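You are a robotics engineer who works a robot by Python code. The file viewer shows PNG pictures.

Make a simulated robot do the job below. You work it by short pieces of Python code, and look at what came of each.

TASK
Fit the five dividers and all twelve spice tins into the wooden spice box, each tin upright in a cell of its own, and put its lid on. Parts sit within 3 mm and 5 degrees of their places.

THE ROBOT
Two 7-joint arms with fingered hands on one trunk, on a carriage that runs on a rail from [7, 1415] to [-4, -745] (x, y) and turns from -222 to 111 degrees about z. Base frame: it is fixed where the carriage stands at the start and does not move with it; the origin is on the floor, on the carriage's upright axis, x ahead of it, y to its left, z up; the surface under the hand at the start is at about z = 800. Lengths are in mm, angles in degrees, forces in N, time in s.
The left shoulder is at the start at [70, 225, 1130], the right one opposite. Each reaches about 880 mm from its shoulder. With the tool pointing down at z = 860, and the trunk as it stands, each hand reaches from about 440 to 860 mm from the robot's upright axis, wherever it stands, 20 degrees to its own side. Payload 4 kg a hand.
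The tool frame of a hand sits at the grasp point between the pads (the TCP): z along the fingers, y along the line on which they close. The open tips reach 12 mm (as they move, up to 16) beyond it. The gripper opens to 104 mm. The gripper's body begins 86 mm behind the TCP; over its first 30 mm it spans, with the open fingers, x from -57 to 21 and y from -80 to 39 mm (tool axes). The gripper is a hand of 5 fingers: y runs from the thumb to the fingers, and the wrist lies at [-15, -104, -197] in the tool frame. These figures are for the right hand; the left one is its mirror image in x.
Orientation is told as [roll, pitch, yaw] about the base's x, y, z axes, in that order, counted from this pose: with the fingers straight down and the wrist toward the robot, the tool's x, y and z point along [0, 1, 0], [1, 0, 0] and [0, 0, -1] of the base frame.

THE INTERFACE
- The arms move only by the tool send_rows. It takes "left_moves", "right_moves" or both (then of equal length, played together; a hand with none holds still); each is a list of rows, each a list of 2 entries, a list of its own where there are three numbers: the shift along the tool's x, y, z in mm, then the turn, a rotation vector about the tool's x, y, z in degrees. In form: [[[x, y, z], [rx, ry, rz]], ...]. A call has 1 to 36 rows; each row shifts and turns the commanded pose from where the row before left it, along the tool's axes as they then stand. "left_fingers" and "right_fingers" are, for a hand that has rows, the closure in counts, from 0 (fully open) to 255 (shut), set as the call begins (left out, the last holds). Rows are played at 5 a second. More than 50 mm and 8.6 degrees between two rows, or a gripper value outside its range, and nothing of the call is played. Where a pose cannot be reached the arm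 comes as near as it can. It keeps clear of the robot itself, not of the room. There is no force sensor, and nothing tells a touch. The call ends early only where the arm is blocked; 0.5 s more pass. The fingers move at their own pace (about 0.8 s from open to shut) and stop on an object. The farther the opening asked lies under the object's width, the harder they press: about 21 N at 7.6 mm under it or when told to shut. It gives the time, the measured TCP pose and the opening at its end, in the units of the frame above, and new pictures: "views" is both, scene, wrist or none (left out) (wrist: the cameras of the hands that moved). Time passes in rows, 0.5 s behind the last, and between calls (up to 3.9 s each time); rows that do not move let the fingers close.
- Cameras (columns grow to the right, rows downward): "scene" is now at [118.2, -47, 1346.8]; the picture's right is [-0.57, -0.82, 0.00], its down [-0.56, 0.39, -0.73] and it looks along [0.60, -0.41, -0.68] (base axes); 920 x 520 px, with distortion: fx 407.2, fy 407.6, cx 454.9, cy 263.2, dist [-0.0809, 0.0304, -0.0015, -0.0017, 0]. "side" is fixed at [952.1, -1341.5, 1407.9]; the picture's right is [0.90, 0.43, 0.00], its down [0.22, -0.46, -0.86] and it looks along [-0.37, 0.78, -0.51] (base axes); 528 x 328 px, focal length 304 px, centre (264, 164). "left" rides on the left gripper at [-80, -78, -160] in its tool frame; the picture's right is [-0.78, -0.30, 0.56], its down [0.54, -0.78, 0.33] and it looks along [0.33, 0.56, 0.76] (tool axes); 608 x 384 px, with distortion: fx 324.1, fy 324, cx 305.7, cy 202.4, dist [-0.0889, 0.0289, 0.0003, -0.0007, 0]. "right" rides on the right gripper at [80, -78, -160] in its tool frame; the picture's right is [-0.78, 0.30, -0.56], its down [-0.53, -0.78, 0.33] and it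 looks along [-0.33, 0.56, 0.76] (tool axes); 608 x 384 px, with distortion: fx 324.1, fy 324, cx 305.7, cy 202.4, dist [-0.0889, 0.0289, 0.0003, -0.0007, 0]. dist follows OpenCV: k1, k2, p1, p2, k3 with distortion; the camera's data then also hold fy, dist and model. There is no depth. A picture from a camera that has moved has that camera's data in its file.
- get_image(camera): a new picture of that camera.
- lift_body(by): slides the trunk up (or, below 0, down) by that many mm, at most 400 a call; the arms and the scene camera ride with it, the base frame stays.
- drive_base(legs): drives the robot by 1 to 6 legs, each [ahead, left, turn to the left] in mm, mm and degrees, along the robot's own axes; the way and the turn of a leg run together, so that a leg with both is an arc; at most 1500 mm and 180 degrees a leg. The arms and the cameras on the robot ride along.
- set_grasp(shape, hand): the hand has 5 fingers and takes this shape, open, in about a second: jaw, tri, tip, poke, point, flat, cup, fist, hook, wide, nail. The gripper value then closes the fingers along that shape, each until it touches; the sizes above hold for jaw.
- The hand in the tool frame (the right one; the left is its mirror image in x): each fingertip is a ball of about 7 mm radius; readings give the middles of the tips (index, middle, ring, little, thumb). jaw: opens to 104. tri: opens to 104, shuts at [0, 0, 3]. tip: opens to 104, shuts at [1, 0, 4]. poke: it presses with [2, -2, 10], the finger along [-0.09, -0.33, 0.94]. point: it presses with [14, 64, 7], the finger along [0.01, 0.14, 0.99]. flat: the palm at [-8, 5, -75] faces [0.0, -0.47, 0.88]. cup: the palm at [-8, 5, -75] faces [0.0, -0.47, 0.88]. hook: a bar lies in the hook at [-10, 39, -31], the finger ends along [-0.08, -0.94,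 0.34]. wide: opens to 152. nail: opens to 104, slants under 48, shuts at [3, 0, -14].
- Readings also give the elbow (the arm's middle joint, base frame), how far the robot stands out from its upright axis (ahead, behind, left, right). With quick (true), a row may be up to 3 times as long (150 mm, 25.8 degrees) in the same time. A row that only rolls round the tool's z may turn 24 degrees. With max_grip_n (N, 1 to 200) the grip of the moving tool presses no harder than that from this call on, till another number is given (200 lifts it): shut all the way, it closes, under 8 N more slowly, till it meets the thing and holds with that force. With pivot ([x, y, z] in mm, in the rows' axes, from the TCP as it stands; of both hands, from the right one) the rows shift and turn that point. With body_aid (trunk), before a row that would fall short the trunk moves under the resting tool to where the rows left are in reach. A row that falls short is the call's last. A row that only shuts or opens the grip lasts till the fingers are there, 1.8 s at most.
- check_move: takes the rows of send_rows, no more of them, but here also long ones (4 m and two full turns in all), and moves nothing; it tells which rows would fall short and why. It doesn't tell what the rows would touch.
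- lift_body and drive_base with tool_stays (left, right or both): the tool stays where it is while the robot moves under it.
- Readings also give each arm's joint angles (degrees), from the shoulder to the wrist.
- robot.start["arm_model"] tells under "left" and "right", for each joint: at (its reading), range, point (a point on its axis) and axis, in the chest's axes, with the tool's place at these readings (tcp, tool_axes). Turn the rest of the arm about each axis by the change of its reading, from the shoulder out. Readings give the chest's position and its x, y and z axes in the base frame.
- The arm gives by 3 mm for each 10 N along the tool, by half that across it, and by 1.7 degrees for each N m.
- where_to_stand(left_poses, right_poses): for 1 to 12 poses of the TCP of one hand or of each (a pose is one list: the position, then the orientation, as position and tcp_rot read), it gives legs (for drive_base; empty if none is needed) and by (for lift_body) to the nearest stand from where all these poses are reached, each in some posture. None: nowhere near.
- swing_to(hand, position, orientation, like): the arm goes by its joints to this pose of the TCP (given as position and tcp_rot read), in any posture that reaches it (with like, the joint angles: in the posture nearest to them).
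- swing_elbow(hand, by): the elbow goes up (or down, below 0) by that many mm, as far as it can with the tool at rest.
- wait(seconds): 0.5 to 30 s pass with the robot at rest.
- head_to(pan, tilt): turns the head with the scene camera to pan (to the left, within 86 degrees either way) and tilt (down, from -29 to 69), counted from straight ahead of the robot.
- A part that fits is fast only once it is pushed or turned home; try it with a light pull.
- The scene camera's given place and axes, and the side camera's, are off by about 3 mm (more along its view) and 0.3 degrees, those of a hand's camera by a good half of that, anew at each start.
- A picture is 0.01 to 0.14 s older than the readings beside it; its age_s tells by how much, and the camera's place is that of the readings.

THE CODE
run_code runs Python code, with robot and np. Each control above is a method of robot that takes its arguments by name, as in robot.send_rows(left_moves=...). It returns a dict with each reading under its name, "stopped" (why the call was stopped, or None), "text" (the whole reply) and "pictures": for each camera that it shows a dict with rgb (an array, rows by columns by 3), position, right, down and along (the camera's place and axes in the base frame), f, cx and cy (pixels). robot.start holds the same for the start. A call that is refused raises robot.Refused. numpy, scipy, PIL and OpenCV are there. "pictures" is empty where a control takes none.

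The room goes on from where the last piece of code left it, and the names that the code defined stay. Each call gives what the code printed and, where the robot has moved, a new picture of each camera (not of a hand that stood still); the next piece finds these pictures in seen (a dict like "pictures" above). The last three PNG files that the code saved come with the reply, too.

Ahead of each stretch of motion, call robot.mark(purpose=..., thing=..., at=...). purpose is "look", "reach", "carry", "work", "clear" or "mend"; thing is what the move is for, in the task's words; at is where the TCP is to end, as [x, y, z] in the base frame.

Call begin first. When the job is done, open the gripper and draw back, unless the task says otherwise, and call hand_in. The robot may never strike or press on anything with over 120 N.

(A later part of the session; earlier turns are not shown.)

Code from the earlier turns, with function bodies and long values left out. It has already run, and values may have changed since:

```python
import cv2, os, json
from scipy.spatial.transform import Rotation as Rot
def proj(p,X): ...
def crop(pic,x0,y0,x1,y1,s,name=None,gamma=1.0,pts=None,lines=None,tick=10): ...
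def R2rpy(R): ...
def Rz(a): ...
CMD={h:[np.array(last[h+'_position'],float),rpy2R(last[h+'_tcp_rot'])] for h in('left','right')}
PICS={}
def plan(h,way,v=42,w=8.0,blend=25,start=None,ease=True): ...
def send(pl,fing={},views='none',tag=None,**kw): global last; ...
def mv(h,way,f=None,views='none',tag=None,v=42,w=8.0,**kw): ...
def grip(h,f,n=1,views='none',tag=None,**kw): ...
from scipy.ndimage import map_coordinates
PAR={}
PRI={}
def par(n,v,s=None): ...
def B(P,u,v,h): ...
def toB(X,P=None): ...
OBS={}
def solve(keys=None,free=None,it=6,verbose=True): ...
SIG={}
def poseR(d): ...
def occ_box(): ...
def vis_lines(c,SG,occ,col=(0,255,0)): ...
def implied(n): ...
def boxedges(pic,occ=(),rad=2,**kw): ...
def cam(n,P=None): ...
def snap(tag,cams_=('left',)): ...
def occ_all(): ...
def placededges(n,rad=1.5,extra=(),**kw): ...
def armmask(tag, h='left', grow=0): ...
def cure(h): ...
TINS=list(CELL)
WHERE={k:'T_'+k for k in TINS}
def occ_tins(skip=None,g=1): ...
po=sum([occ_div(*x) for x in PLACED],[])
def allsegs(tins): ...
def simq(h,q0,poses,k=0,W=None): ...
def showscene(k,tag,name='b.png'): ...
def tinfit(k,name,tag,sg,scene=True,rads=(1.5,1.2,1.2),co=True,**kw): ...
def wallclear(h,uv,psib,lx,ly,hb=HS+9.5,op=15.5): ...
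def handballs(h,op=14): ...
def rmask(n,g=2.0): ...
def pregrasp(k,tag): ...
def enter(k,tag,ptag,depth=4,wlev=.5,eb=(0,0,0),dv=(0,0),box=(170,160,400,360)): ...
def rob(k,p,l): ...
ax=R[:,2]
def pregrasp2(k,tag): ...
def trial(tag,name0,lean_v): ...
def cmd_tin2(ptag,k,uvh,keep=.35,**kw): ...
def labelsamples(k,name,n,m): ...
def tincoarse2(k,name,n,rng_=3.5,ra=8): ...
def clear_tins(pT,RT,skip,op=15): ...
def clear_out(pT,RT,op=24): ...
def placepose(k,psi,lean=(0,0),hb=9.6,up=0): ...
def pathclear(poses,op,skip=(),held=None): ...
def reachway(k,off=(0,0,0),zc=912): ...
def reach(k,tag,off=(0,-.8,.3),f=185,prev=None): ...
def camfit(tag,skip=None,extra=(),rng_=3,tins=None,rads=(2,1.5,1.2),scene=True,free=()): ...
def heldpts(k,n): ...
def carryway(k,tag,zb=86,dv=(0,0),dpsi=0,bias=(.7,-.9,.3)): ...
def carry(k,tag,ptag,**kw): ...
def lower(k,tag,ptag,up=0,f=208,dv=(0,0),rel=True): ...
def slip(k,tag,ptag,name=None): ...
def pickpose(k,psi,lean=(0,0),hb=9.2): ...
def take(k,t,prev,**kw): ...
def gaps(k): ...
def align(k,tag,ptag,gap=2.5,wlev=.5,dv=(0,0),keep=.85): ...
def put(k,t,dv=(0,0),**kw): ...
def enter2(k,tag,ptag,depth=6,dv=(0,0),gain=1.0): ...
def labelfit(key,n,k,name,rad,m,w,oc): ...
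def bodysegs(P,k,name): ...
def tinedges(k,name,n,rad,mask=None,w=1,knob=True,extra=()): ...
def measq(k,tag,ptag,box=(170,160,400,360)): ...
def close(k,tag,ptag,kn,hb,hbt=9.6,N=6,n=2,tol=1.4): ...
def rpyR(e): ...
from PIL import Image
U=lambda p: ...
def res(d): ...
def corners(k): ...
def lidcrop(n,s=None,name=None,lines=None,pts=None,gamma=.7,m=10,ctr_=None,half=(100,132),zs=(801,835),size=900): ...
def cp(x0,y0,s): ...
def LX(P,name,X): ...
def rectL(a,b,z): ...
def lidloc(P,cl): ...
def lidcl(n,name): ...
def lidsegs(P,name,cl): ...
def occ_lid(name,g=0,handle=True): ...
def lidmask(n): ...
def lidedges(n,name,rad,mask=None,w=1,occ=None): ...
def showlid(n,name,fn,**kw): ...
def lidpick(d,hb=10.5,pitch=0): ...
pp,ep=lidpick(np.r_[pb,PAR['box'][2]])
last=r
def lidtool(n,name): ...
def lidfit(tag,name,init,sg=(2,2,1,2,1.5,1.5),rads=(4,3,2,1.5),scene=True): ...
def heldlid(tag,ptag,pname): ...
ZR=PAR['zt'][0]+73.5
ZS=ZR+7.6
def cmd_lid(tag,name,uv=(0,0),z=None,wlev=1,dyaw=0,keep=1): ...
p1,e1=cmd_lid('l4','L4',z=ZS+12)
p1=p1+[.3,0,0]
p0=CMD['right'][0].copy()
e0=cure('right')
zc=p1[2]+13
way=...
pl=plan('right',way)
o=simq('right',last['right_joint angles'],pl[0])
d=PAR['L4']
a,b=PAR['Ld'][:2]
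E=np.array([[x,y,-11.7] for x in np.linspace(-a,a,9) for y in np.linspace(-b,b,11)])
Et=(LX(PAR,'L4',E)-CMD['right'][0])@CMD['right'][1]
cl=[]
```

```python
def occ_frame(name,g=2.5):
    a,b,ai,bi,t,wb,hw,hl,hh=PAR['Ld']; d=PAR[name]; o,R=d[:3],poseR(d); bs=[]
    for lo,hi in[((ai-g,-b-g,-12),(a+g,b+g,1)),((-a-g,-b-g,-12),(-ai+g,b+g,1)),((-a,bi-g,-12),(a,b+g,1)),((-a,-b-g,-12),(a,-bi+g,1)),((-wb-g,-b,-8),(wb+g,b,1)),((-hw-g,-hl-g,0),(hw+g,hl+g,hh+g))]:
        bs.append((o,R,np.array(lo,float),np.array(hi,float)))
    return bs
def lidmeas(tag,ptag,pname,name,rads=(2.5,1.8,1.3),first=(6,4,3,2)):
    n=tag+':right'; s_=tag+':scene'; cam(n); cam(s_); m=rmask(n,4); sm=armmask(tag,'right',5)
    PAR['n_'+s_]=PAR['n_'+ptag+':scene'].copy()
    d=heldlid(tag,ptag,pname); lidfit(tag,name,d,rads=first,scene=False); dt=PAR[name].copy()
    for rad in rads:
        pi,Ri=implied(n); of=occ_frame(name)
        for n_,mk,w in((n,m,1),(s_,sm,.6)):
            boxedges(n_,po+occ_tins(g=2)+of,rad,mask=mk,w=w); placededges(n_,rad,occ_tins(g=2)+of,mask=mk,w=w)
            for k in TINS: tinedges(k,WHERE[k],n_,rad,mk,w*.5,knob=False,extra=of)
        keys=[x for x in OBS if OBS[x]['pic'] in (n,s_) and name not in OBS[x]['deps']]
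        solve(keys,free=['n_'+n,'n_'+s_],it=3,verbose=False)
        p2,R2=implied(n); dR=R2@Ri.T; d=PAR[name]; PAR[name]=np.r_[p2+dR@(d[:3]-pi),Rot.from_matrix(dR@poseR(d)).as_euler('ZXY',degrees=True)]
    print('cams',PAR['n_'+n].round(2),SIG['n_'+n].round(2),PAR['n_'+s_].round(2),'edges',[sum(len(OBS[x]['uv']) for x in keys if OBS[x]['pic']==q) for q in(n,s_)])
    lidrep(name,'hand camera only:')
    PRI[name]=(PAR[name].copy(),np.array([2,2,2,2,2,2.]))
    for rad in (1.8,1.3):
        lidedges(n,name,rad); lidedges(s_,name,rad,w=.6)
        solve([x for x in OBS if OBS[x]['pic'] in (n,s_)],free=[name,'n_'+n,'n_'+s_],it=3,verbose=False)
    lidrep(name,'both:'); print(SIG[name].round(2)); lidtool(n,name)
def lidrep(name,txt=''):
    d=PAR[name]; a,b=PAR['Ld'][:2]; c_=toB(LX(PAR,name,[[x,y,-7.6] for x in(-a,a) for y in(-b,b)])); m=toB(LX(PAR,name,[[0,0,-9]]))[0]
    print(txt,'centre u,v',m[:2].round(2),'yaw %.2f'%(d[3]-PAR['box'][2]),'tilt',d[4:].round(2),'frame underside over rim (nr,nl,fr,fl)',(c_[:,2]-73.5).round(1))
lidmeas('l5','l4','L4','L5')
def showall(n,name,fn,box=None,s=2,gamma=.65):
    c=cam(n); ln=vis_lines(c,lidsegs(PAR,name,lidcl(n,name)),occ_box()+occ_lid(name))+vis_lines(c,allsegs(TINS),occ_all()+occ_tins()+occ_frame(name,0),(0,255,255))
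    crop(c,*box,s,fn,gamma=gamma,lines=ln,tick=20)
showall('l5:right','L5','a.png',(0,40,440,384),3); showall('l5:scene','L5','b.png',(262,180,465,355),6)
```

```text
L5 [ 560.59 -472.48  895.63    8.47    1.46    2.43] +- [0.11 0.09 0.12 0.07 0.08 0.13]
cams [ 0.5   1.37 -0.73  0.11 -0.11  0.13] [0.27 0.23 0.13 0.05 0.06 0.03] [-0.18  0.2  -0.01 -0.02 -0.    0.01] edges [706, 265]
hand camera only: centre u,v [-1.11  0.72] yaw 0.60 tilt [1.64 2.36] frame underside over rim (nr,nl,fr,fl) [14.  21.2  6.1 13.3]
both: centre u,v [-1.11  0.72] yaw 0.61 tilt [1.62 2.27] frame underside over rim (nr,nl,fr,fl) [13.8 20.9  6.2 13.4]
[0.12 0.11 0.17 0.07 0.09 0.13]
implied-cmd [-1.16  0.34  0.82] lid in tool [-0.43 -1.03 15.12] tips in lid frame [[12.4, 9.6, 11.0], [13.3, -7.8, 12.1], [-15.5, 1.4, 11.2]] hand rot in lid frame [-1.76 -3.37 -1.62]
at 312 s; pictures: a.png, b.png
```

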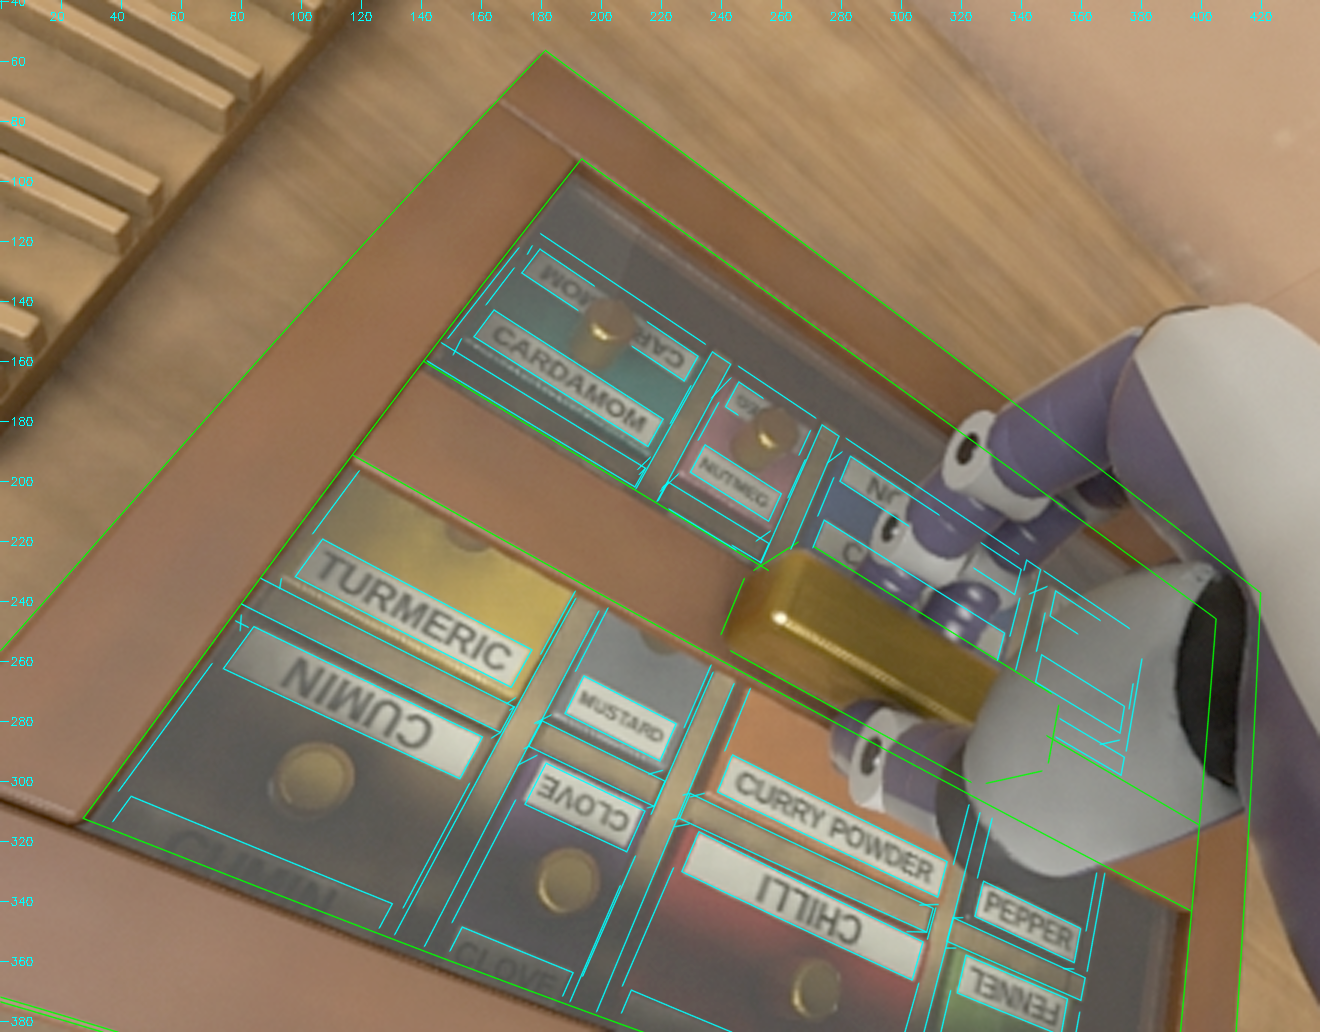

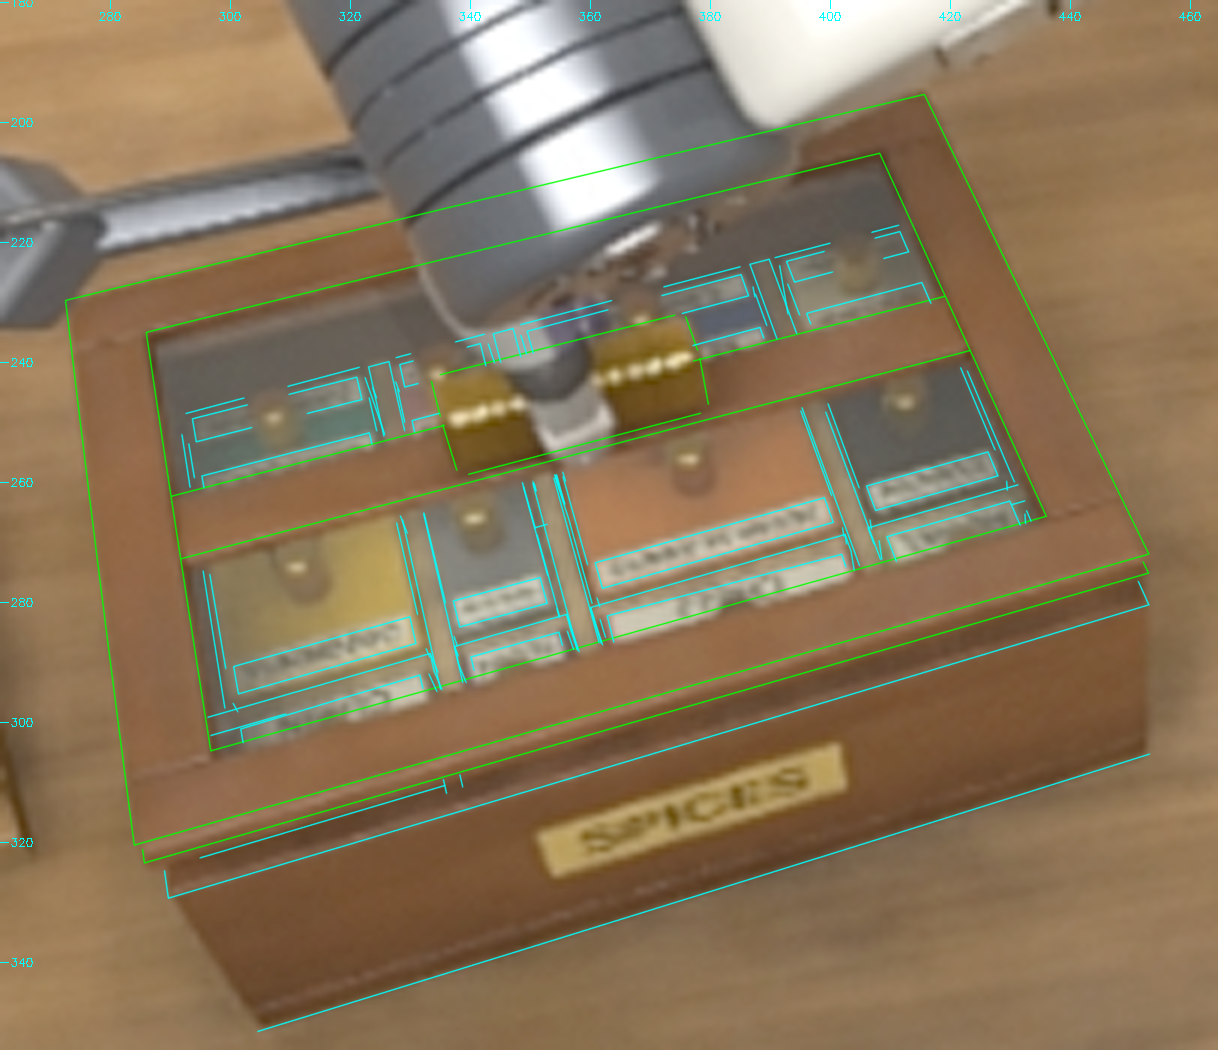

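```python
p1,e1=cmd_lid('l5','L5',z=ZS+7.3,wlev=1.15,dyaw=-.1); p0=CMD['right'][0].copy(); e0=cure('right'); p1=p1+[-.3,0,0]; print((p1-p0).round(2),(e1-e0).round(2))
mv('right',[(np.r_[p1[:2],p0[2]-2],e1,5),(p1,e1,5)],w=4); snap('l6',['scene','right'])
lidmeas('l6','l5','L5','L6'); showall('l6:scene','L6','b.png',(262,180,465,355),6)
```

```text
[-0.24  0.02 -6.26] [-1.79 -2.66 -0.67]
right pos [ 560.6 -472.3  904. ] rot [-2.4, -3.5, 6.1] err [-0.53  0.37  0.23] [-0.11  0.07 -0.02] open 12.3 
   q [92.6, 42.4, -111.1, 117.8, 41.9, -81.8, 104.4] tips [[9.2, 11.7, 4.5], [-8.2, 13.2, 4.1], [0.2, -15.9, 3.0]]
t 313.6 chest [-2.0, -538.0, 1192.3] stopped None
L6 [ 560.87 -473.25  889.02    8.05   -0.24   -0.24] +- [0.12 0.09 0.13 0.08 0.09 0.14]
cams [ 0.87  1.05 -1.03  0.16 -0.1   0.11] [0.26 0.22 0.13 0.05 0.06 0.03] [-0.08  0.32  0.2  -0.01 -0.   -0.  ] edges [667, 251]
hand camera only: centre u,v [-0.19 -0.26] yaw 0.23 tilt [-0.06 -0.36] frame underside over rim (nr,nl,fr,fl) [7.2 6.9 8.3 8.1]
both: centre u,v [-0.06 -0.18] yaw 0.35 tilt [-0.11 -0.39] frame underside over rim (nr,nl,fr,fl) [7.2 6.7 8.5 8. ]
[0.13 0.11 0.17 0.08 0.1  0.13]
implied-cmd [-1.05 -0.13  1.16] lid in tool [-0.09 -0.9  15.18] tips in lid frame [[12.3, 9.2, 11.0], [13.1, -8.2, 12.2], [-15.6, 1.3, 11.3]] hand rot in lid frame [-2.1  -3.29 -2.06]
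at 314 s; pictures: scene, right, side, b.png
```

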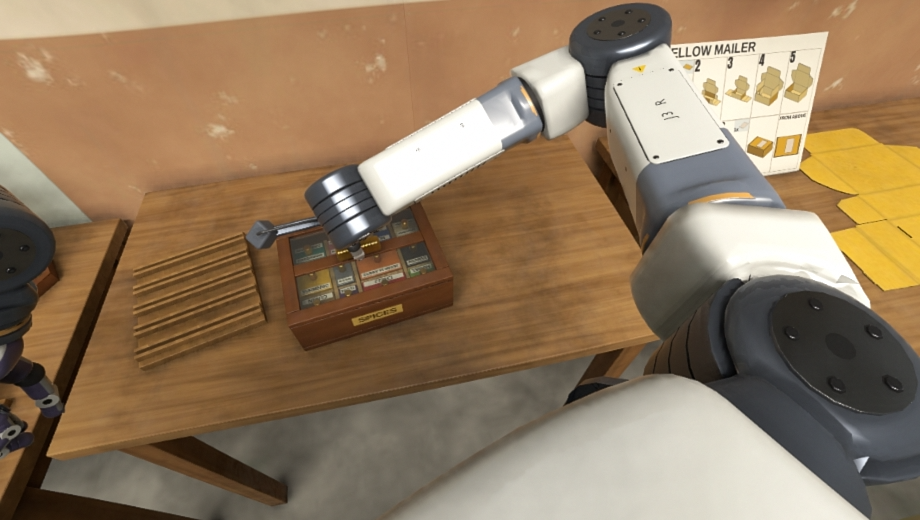

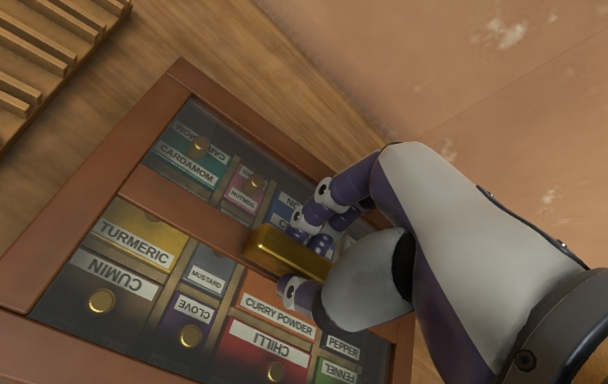

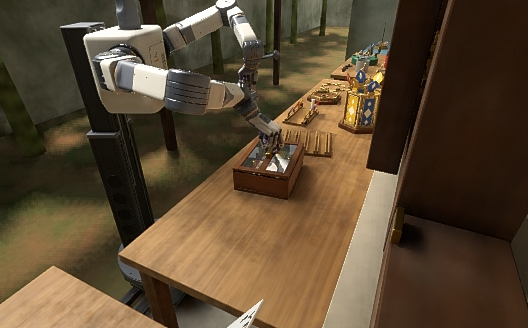

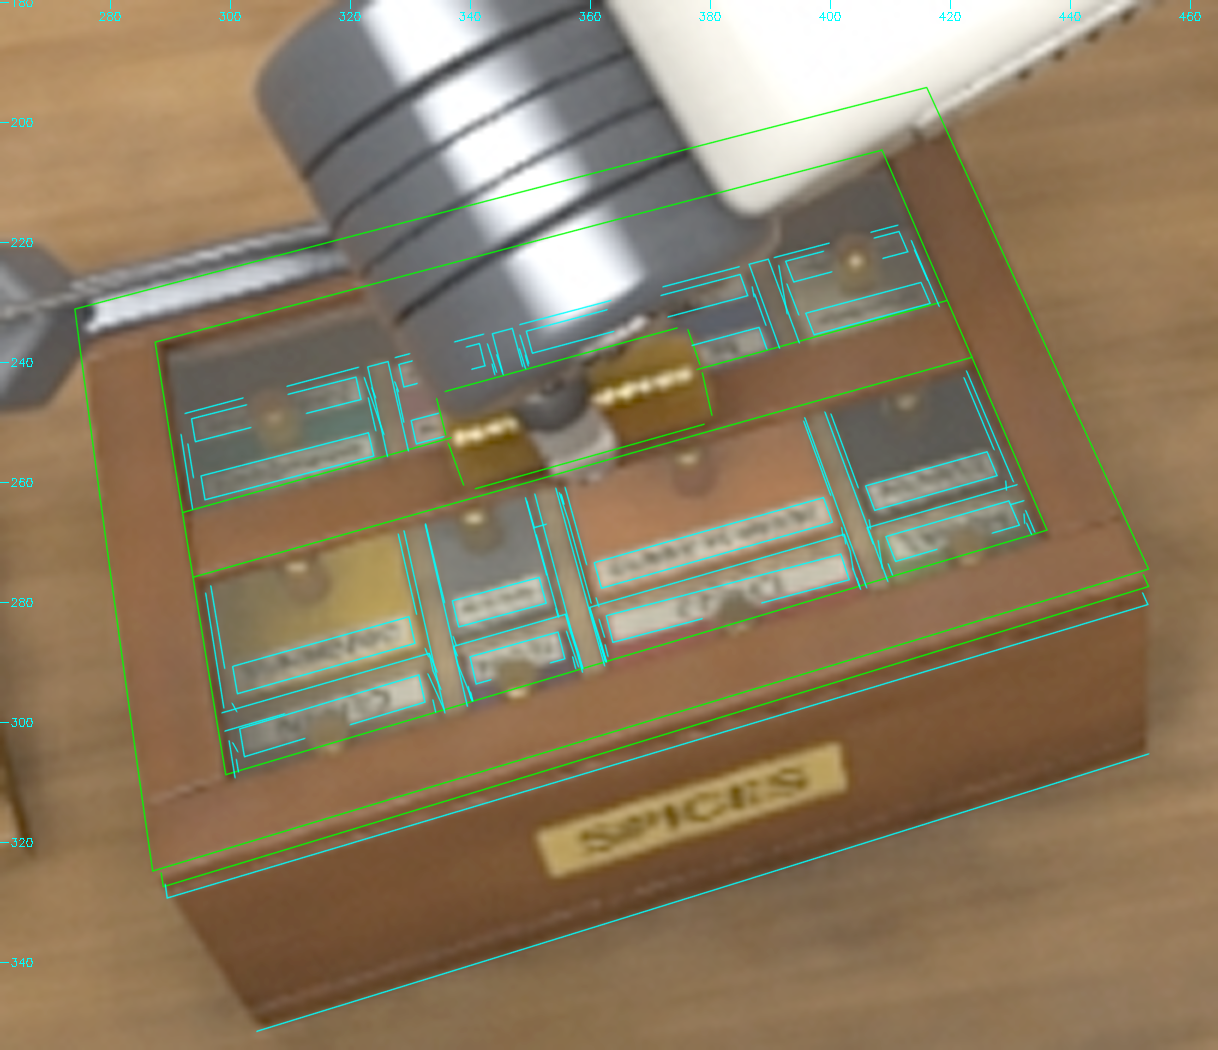

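```python
p0=CMD['right'][0].copy(); e0=cure('right'); e1=e0+[0,.15,-.5]
mv('right',[(p0+[0,.1,-2],e1,3),(p0+[0,.1,-8.3],e1,3.5)],w=4); snap('l7',['scene','right'])
lidmeas('l7','l6','L6','L7'); showall('l7:scene','L7','b.png',(262,180,465,355),6); crop(cam('l7:scene'),262,250,465,355,6,'a.png',gamma=.65);
```

```text
right pos [ 561.6 -471.9  898.2] rot [-2.3, -3.7, 5.6] err [0.47 0.67 2.73] [ 0.02 -0.27 -0.02] open 12.7 
   q [91.6, 42.0, -111.1, 117.1, 41.1, -81.8, 105.1] tips [[9.2, 11.7, 4.5], [-8.4, 12.8, 3.0], [0.0, -14.3, 1.9]]
t 314.7 chest [-3.6, -538.4, 1191.4] stopped None
L7 [ 560.44 -472.73  883.05    7.96    0.39    0.56] +- [0.11 0.08 0.15 0.08 0.11 0.16]
cams [ 1.29  1.06 -1.77  0.17 -0.11  0.07] [0.25 0.21 0.13 0.05 0.06 0.03] [-0.11  0.22  0.29 -0.01  0.   -0.01] edges [686, 235]
hand camera only: centre u,v [-1.01  0.41] yaw 0.18 tilt [0.56 0.46] frame underside over rim (nr,nl,fr,fl) [2.  4.4 0.4 2.9]
both: centre u,v [-1.03  0.42] yaw 0.14 tilt [0.44 0.26] frame underside over rim (nr,nl,fr,fl) [1.7 3.6 0.9 2.8]
[0.12 0.1  0.18 0.08 0.11 0.14]
implied-cmd [-0.82  0.2   3.7 ] lid in tool [-0.05 -2.05 14.67] tips in lid frame [[13.4, 9.2, 10.7], [13.6, -8.4, 13.0], [-13.1, 1.2, 11.9]] hand rot in lid frame [-2.57 -4.06 -2.34]
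at 315 s; pictures: scene, right, side, b.png, a.png
```

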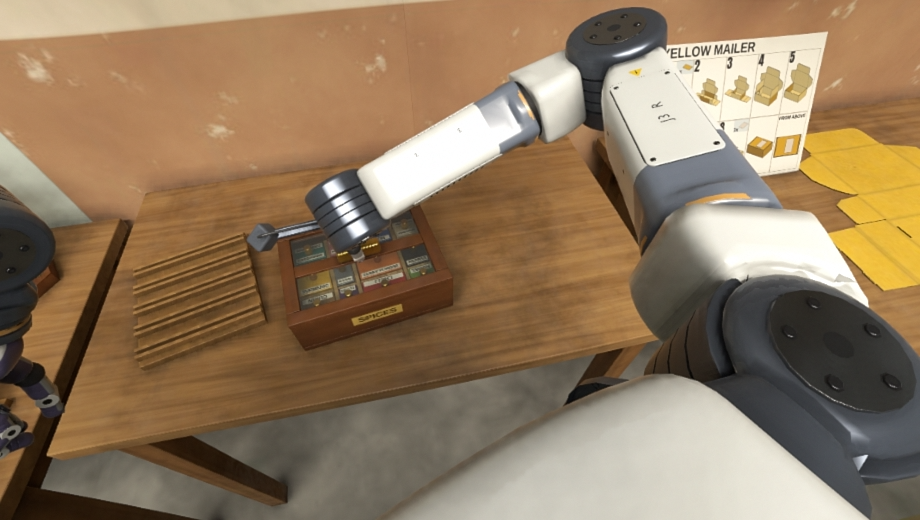

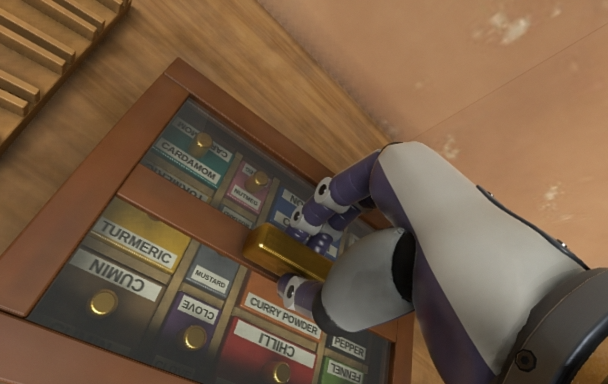

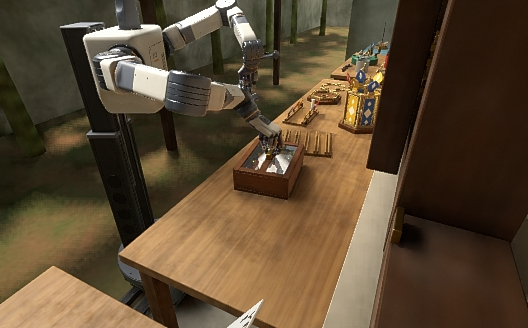

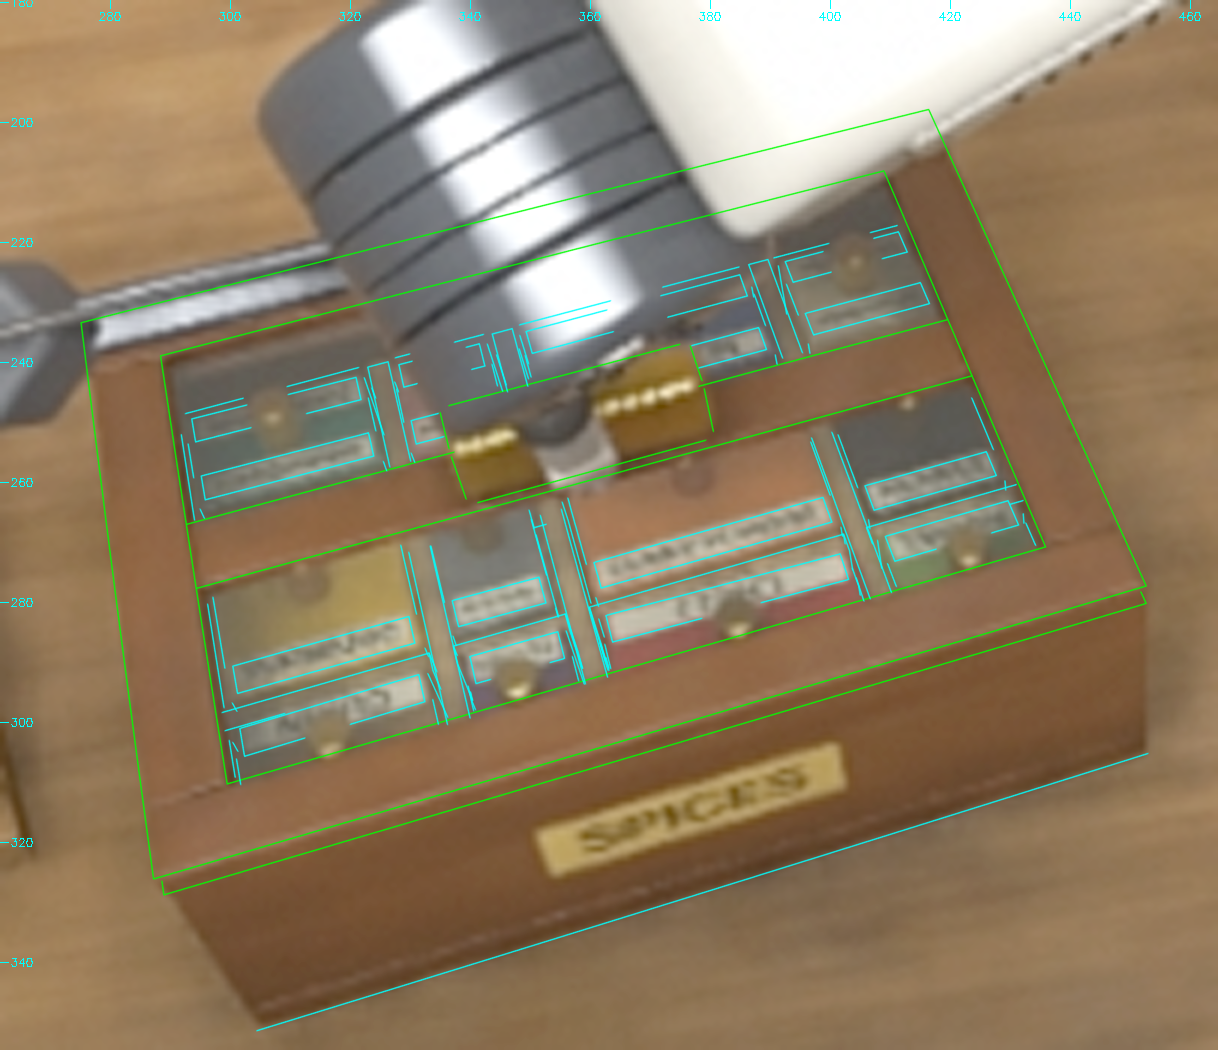

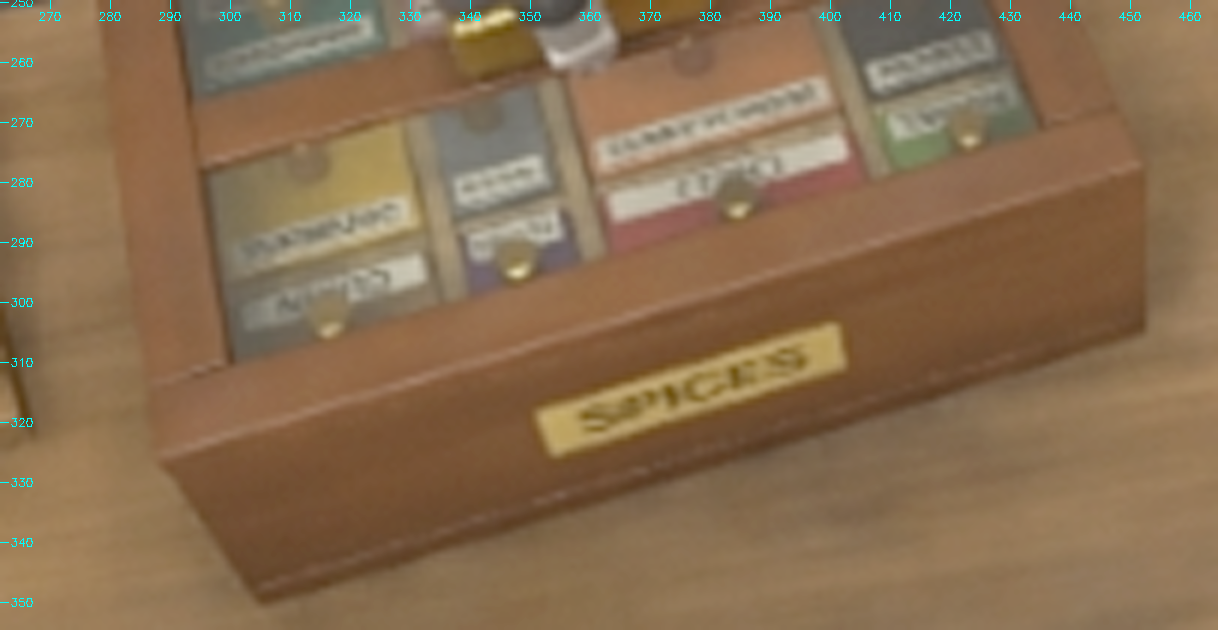

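```python
def enh(n,x0,y0,x1,y1,s):
    im=PICS[n]['rgb'][y0:y1,x0:x1].astype(np.float32); g=im.mean(2); lo,hi=np.percentile(g,1),np.percentile(g,93); g=np.clip((g-lo)/(hi-lo),0,1)*255
    return cv2.resize(g.astype(np.uint8),None,fx=s,fy=s,interpolation=cv2.INTER_CUBIC)
Image.fromarray(np.vstack([np.hstack([enh(t+':scene',275,300,340,355,8),enh(t+':scene',400,260,465,315,8)]) for t in('l6','l7')])).save('a.png')
snap('l7',['side'])
Image.fromarray(np.vstack([enh(t+':side',225,135,315,202,8) for t in('l5','l7')])).save('b.png')
# profile across the near face, averaged along the left, middle and right thirds
import matplotlib; matplotlib.use('Agg'); import matplotlib.pyplot as plt
fig,ax=plt.subplots(3,1,figsize=(9,9))
for t in('l1','l6','l7'):
    c=cam(t+':scene'); hs=np.arange(55,100,.5)
    for i,(v0,v1) in enumerate([(60,120),(-30,30),(-120,-60)]):
        X=np.array([[B(PAR,-95.65,v,h) for v in np.linspace(v0,v1,40)] for h in hs]); uv=proj(c,X.reshape(-1,3)); g=map_coordinates(c['rgb'].astype(float).mean(2),[uv[:,1],uv[:,0]],order=3).reshape(len(hs),-1).mean(1); ax[i].plot(hs,g,label=t); ax[i].grid(True)
ax[0].legend(); plt.savefig('c.png')
```

```text
Traceback (most recent call last):
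  File "code221", line 8, in <module>
    import matplotlib; matplotlib.use('Agg'); import matplotlib.pyplot as plt
    ^^^^^^^^^^^^^^^^^
ModuleNotFoundError: No module named 'matplotlib'
at 315 s; pictures: a.png, b.png
```

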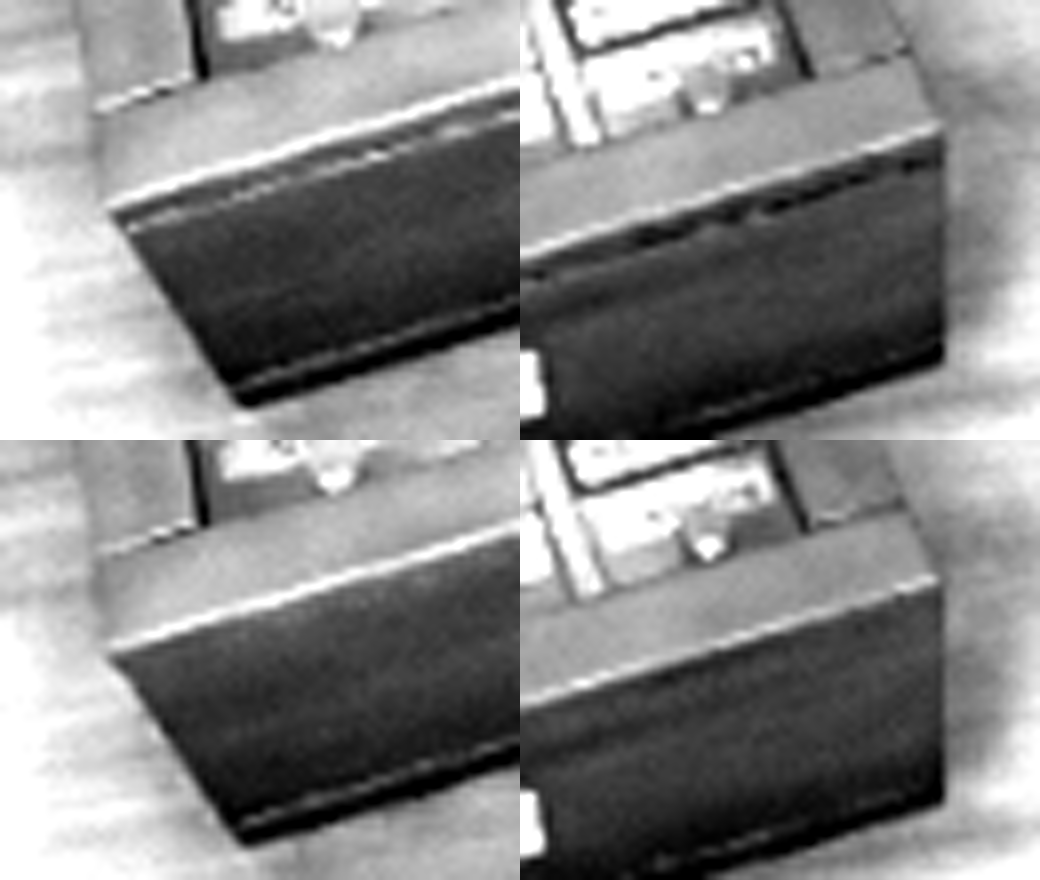

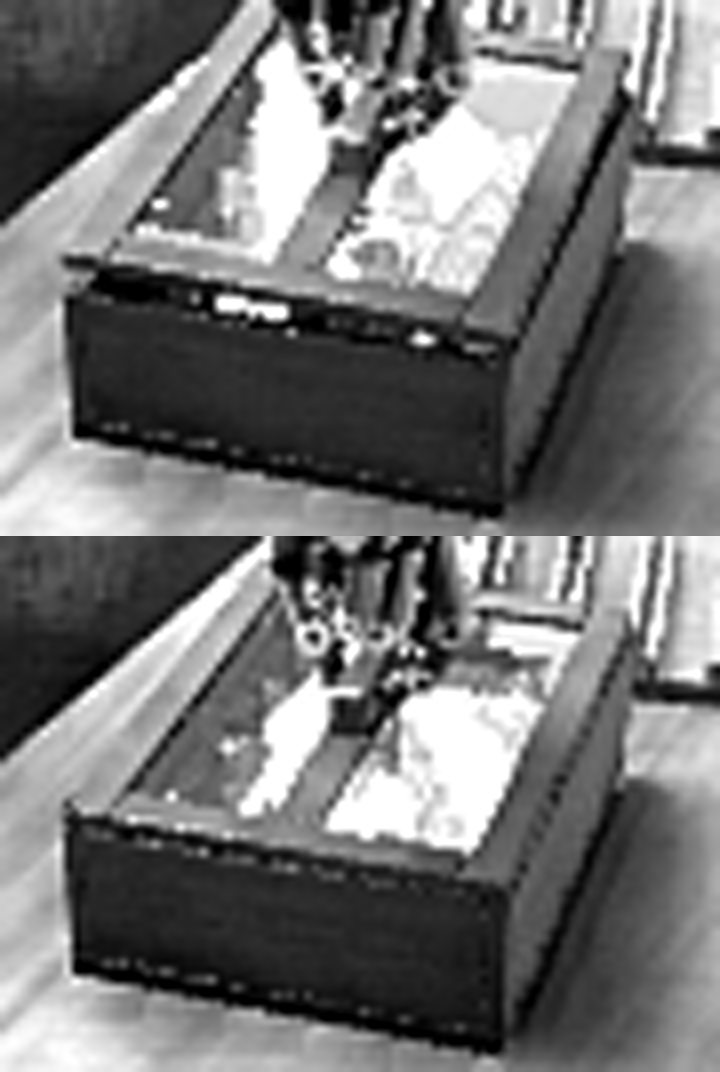

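```python
def prof(n,name,A_,B_,rng=4):
    c=cam(n); X=LX(PAR,name,np.array(A_)+(np.array(B_,float)-A_)*np.linspace(0,1,40)[:,None]); uv=proj(c,X); tg=uv[-1]-uv[0]; tg/=np.linalg.norm(tg); nn=np.array([-tg[1],tg[0]]); 
    if nn[1]<0: nn=-nn
    ds=np.arange(-rng,rng+.1,.5); Q=uv[None]+ds[:,None,None]*nn
    return ds,map_coordinates(c['rgb'].astype(float).mean(2),[Q[...,1],Q[...,0]],order=3).mean(1)
a,b,ai,bi=PAR['Ld'][:4]
np.set_printoptions(linewidth=200)
for nm,A_,B_ in [('near outer L',(-a,60,0),(-a,120,0)),('near outer R',(-a,-120,0),(-a,-60,0)),('near inner L',(-ai,50,0),(-ai,100,0)),('near inner R',(-ai,-100,0),(-ai,-50,0))]:
    print(nm)
    for t in '567':
        ds,g=prof('l%s:scene'%t,'L'+t,A_,B_); print('  ',t,g.round(0).astype(int))
print(ds)
for t in '567':
    for cm in('right','scene'):
        o=OBS[('lid','L'+t,'l%s:%s'%(t,cm))]; r_=((proj(cam(o['pic']),o['fn'](PAR))-o['uv'])*o['n']).sum(1)
        print(t,cm,{int(i):(round(float(np.median(r_[o['I']==i])),2),int((o['I']==i).sum())) for i in np.unique(o['I'])})
    print([PICS['l%s:%s'%(t,cm)].get('age_s') for cm in('right','scene')])
```

```text
near outer L
   5 [71 71 71 71 71 70 70 71 75 83 86 80 68 60 58 57 53]
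   6 [73 73 73 73 73 72 72 75 82 86 81 68 57 53 53 55 60]
   7 [72 71 71 71 70 72 78 85 83 72 61 56 55 55 55 53 52]
near outer R
   5 [73 73 72 72 72 72 74 78 80 75 65 56 52 51 50 46 43]
   6 [73 73 73 73 73 72 73 74 78 80 75 64 55 51 49 47 46]
   7 [71 71 71 71 71 74 78 77 69 59 52 50 50 51 52 53 53]
near inner L
   5 [ 86  89  97 105 107 103 101 101 102 100  94  84  74  69  69  70  70]
   6 [102 102 100  93  82  74  70  70  70  69  67  66  68  70  71  72  72]
   7 [86 77 71 69 69 71 72 71 68 65 65 67 69 70 70 71 71]
near inner R
   5 [104 108 105 101  98  97  99 101  99  90  78  71  70  73  75  75  75]
   6 [ 98  99 100  98  89  80  74  73  73  73  71  69  69  71  73  75  75]
   7 [79 74 72 73 74 76 75 71 67 65 67 70 73 73 73 73 73]
[-4.  -3.5 -3.  -2.5 -2.  -1.5 -1.  -0.5  0.   0.5  1.   1.5  2.   2.5  3.   3.5  4. ]
5 right {0: (-0.13, 7), 1: (0.13, 41), 2: (-0.38, 80), 3: (-0.87, 3), 4: (0.3, 12), 5: (0.37, 33), 6: (-0.12, 67), 7: (-0.36, 7), 11: (0.27, 4), 12: (-0.34, 43), 13: (-0.26, 21), 14: (0.03, 2), 15: (0.01, 9), 16: (-0.46, 4), 18: (-0.27, 3)}
5 scene {0: (-0.31, 11), 2: (0.11, 19), 3: (-0.07, 43), 4: (-0.3, 8), 6: (-0.27, 16), 7: (-0.76, 33), 11: (-0.65, 42), 12: (0.16, 23), 13: (0.01, 9), 15: (0.73, 1)}
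[0.109, 0.124]
6 right {0: (-0.01, 9), 1: (-0.09, 41), 2: (0.15, 79), 3: (0.58, 1), 4: (0.32, 12), 5: (0.14, 32), 6: (-0.32, 68), 11: (-0.23, 3), 12: (-0.28, 41), 13: (-0.99, 22), 14: (-0.07, 2), 15: (-0.09, 9), 16: (-0.85, 4)}
6 scene {0: (-0.21, 10), 2: (0.08, 16), 3: (0.24, 42), 4: (-0.29, 7), 6: (-0.12, 14), 7: (-0.78, 24), 11: (-0.74, 31), 12: (0.5, 7), 13: (-0.04, 4)}
[0.096, 0.11]
7 right {0: (-0.09, 9), 1: (0.08, 41), 2: (-0.0, 81), 4: (0.3, 12), 5: (-0.04, 33), 6: (-0.44, 69), 7: (0.04, 32), 12: (-0.69, 43), 13: (0.11, 26), 14: (0.34, 2), 15: (-0.24, 5), 16: (-0.76, 4), 18: (-0.49, 3)}
7 scene {0: (-0.4, 10), 2: (0.05, 16), 3: (-0.36, 42), 4: (-0.37, 6), 6: (-0.15, 14), 7: (-0.0, 34), 11: (0.2, 24), 12: (0.11, 7), 13: (0.23, 4)}
[0.115, 0.097]
at 315 s; pictures: none, as the robot has not moved
```

```python
showall('l7:right','L7','a.png',(0,40,440,384),3,gamma=.55); showall('l6:right','L6','b.png',(0,40,440,384),3,gamma=.55)
```

```text
at 315 s; pictures: a.png, b.png
```

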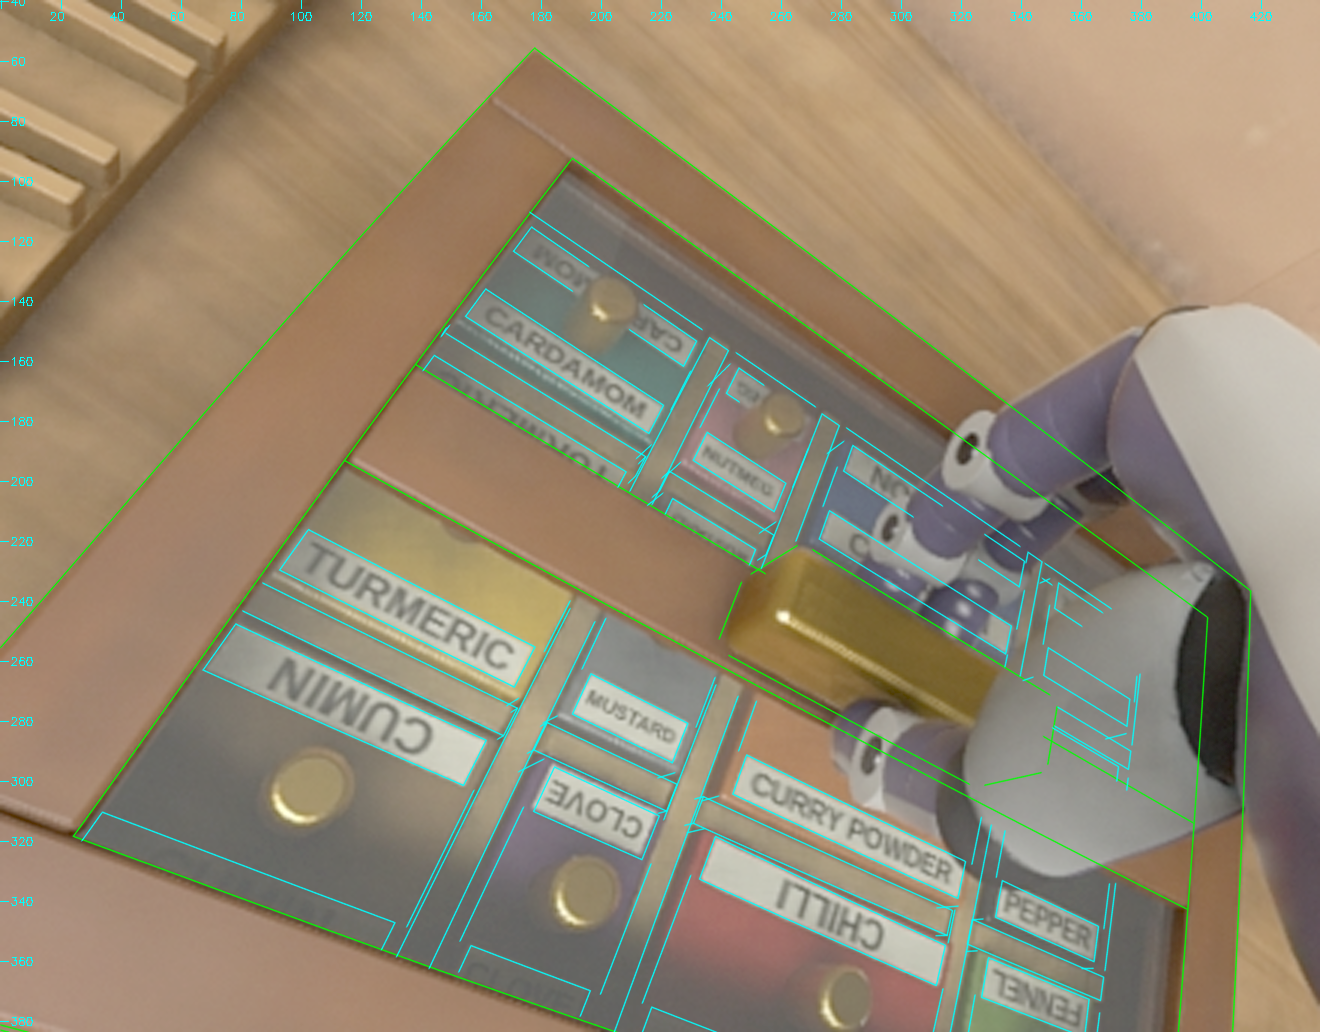

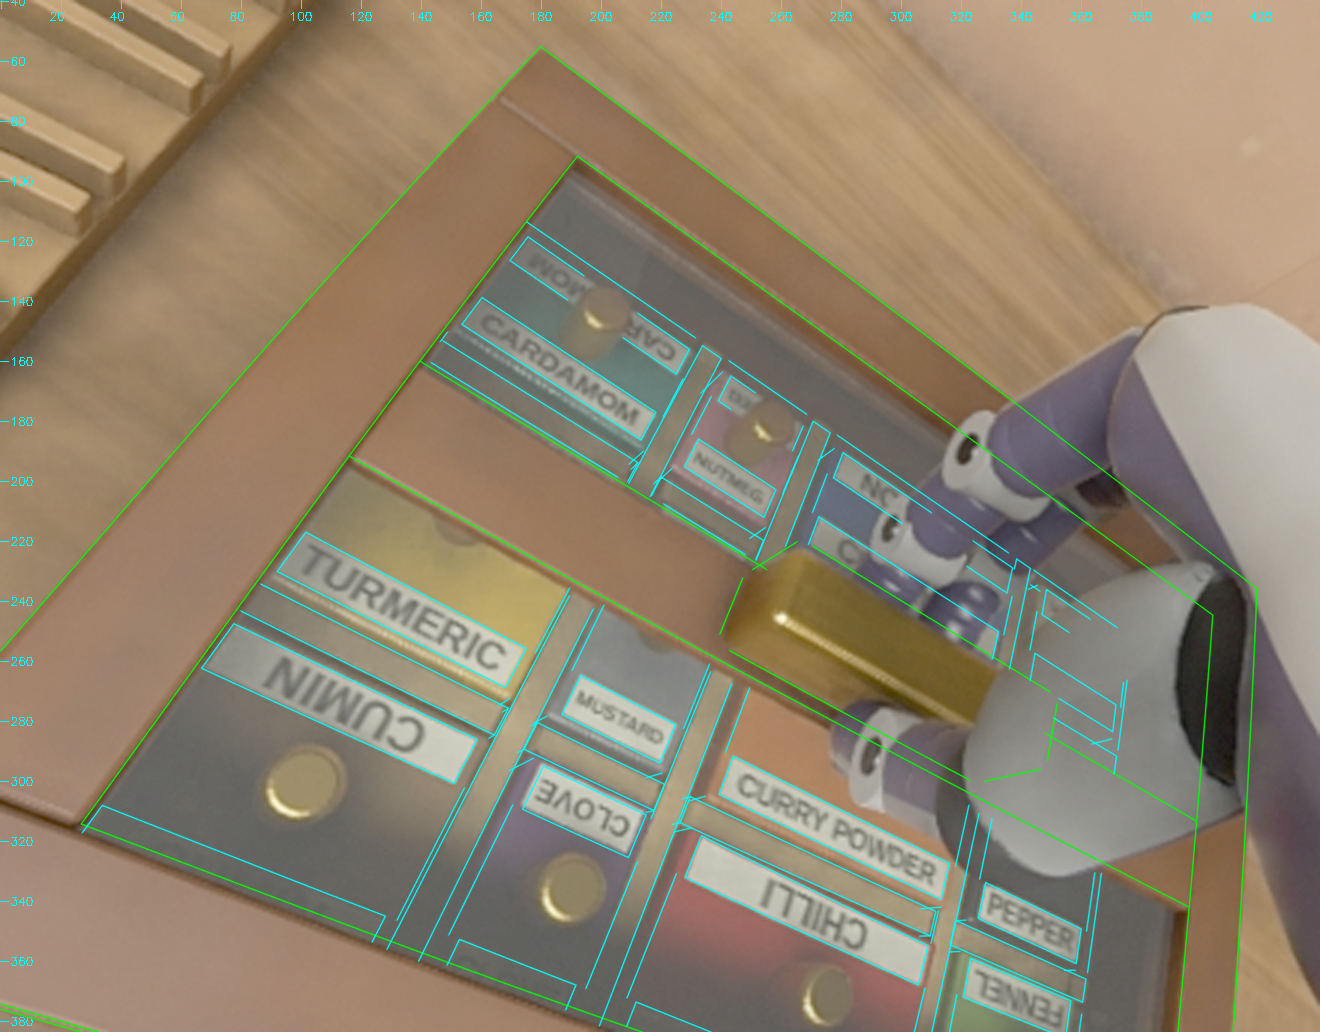

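```python
p0=CMD['right'][0].copy(); e0=cure('right'); D=Rz(PAR['box'][2])@[1.7,-.4,0]; e1=e0+[-.3,-.2,-.25]
mv('right',[(p0+D*.4+[0,0,1.8],e1,2),(p0+D+[0,0,1.5],e1,1.2),(p0+D+[0,0,-2.2],e1,2.5)],w=4); snap('l8',['scene','right','side'])
lidmeas('l8','l7','L7','L8'); showall('l8:right','L8','a.png',(0,40,440,384),3,gamma=.55)
Image.fromarray(np.vstack([np.hstack([enh(t+':scene',275,300,340,355,8),enh(t+':scene',400,260,465,315,8)]) for t in('l7','l8')])).save('b.png')
Image.fromarray(np.vstack([enh(t+':side',225,135,315,202,8) for t in('l7','l8')])).save('c.png')
```

```text
right pos [ 562.3 -471.8  896.8] rot [-2.2, -3.6, 5.6] err [-0.57  0.93  3.53] [0.39 0.07 0.26] open 12.6 
   q [91.5, 42.1, -111.0, 116.9, 41.1, -81.5, 104.8] tips [[9.0, 11.2, 3.7], [-8.4, 11.4, 3.7], [0.0, -15.9, 3.1]]
t 315.8 chest [-4.5, -537.5, 1192.7] stopped None
L8 [ 560.78 -472.94  882.07    7.9     0.4     0.64] +- [0.12 0.09 0.15 0.08 0.11 0.16]
cams [ 1.52  0.96 -2.76  0.21 -0.09  0.04] [0.26 0.22 0.13 0.05 0.06 0.03] [-0.14  0.26  0.2  -0.01 -0.   -0.01] edges [677, 236]
hand camera only: centre u,v [-1.    0.39] yaw 0.16 tilt [0.54 0.51] frame underside over rim (nr,nl,fr,fl) [2.1 4.5 0.3 2.7]
both: centre u,v [-1.01  0.42] yaw 0.12 tilt [0.38 0.27] frame underside over rim (nr,nl,fr,fl) [1.8 3.5 0.9 2.6]
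[0.13 0.1  0.18 0.08 0.11 0.15]
implied-cmd [-2.1   0.41  5.43] lid in tool [-0.05 -2.45 14.23] tips in lid frame [[13.3, 9.0, 11.0], [12.7, -8.4, 11.8], [-14.2, 1.1, 10.2]] hand rot in lid frame [-2.52 -3.99 -2.28]
at 316 s; pictures: scene, side, a.png, b.png, c.png
```

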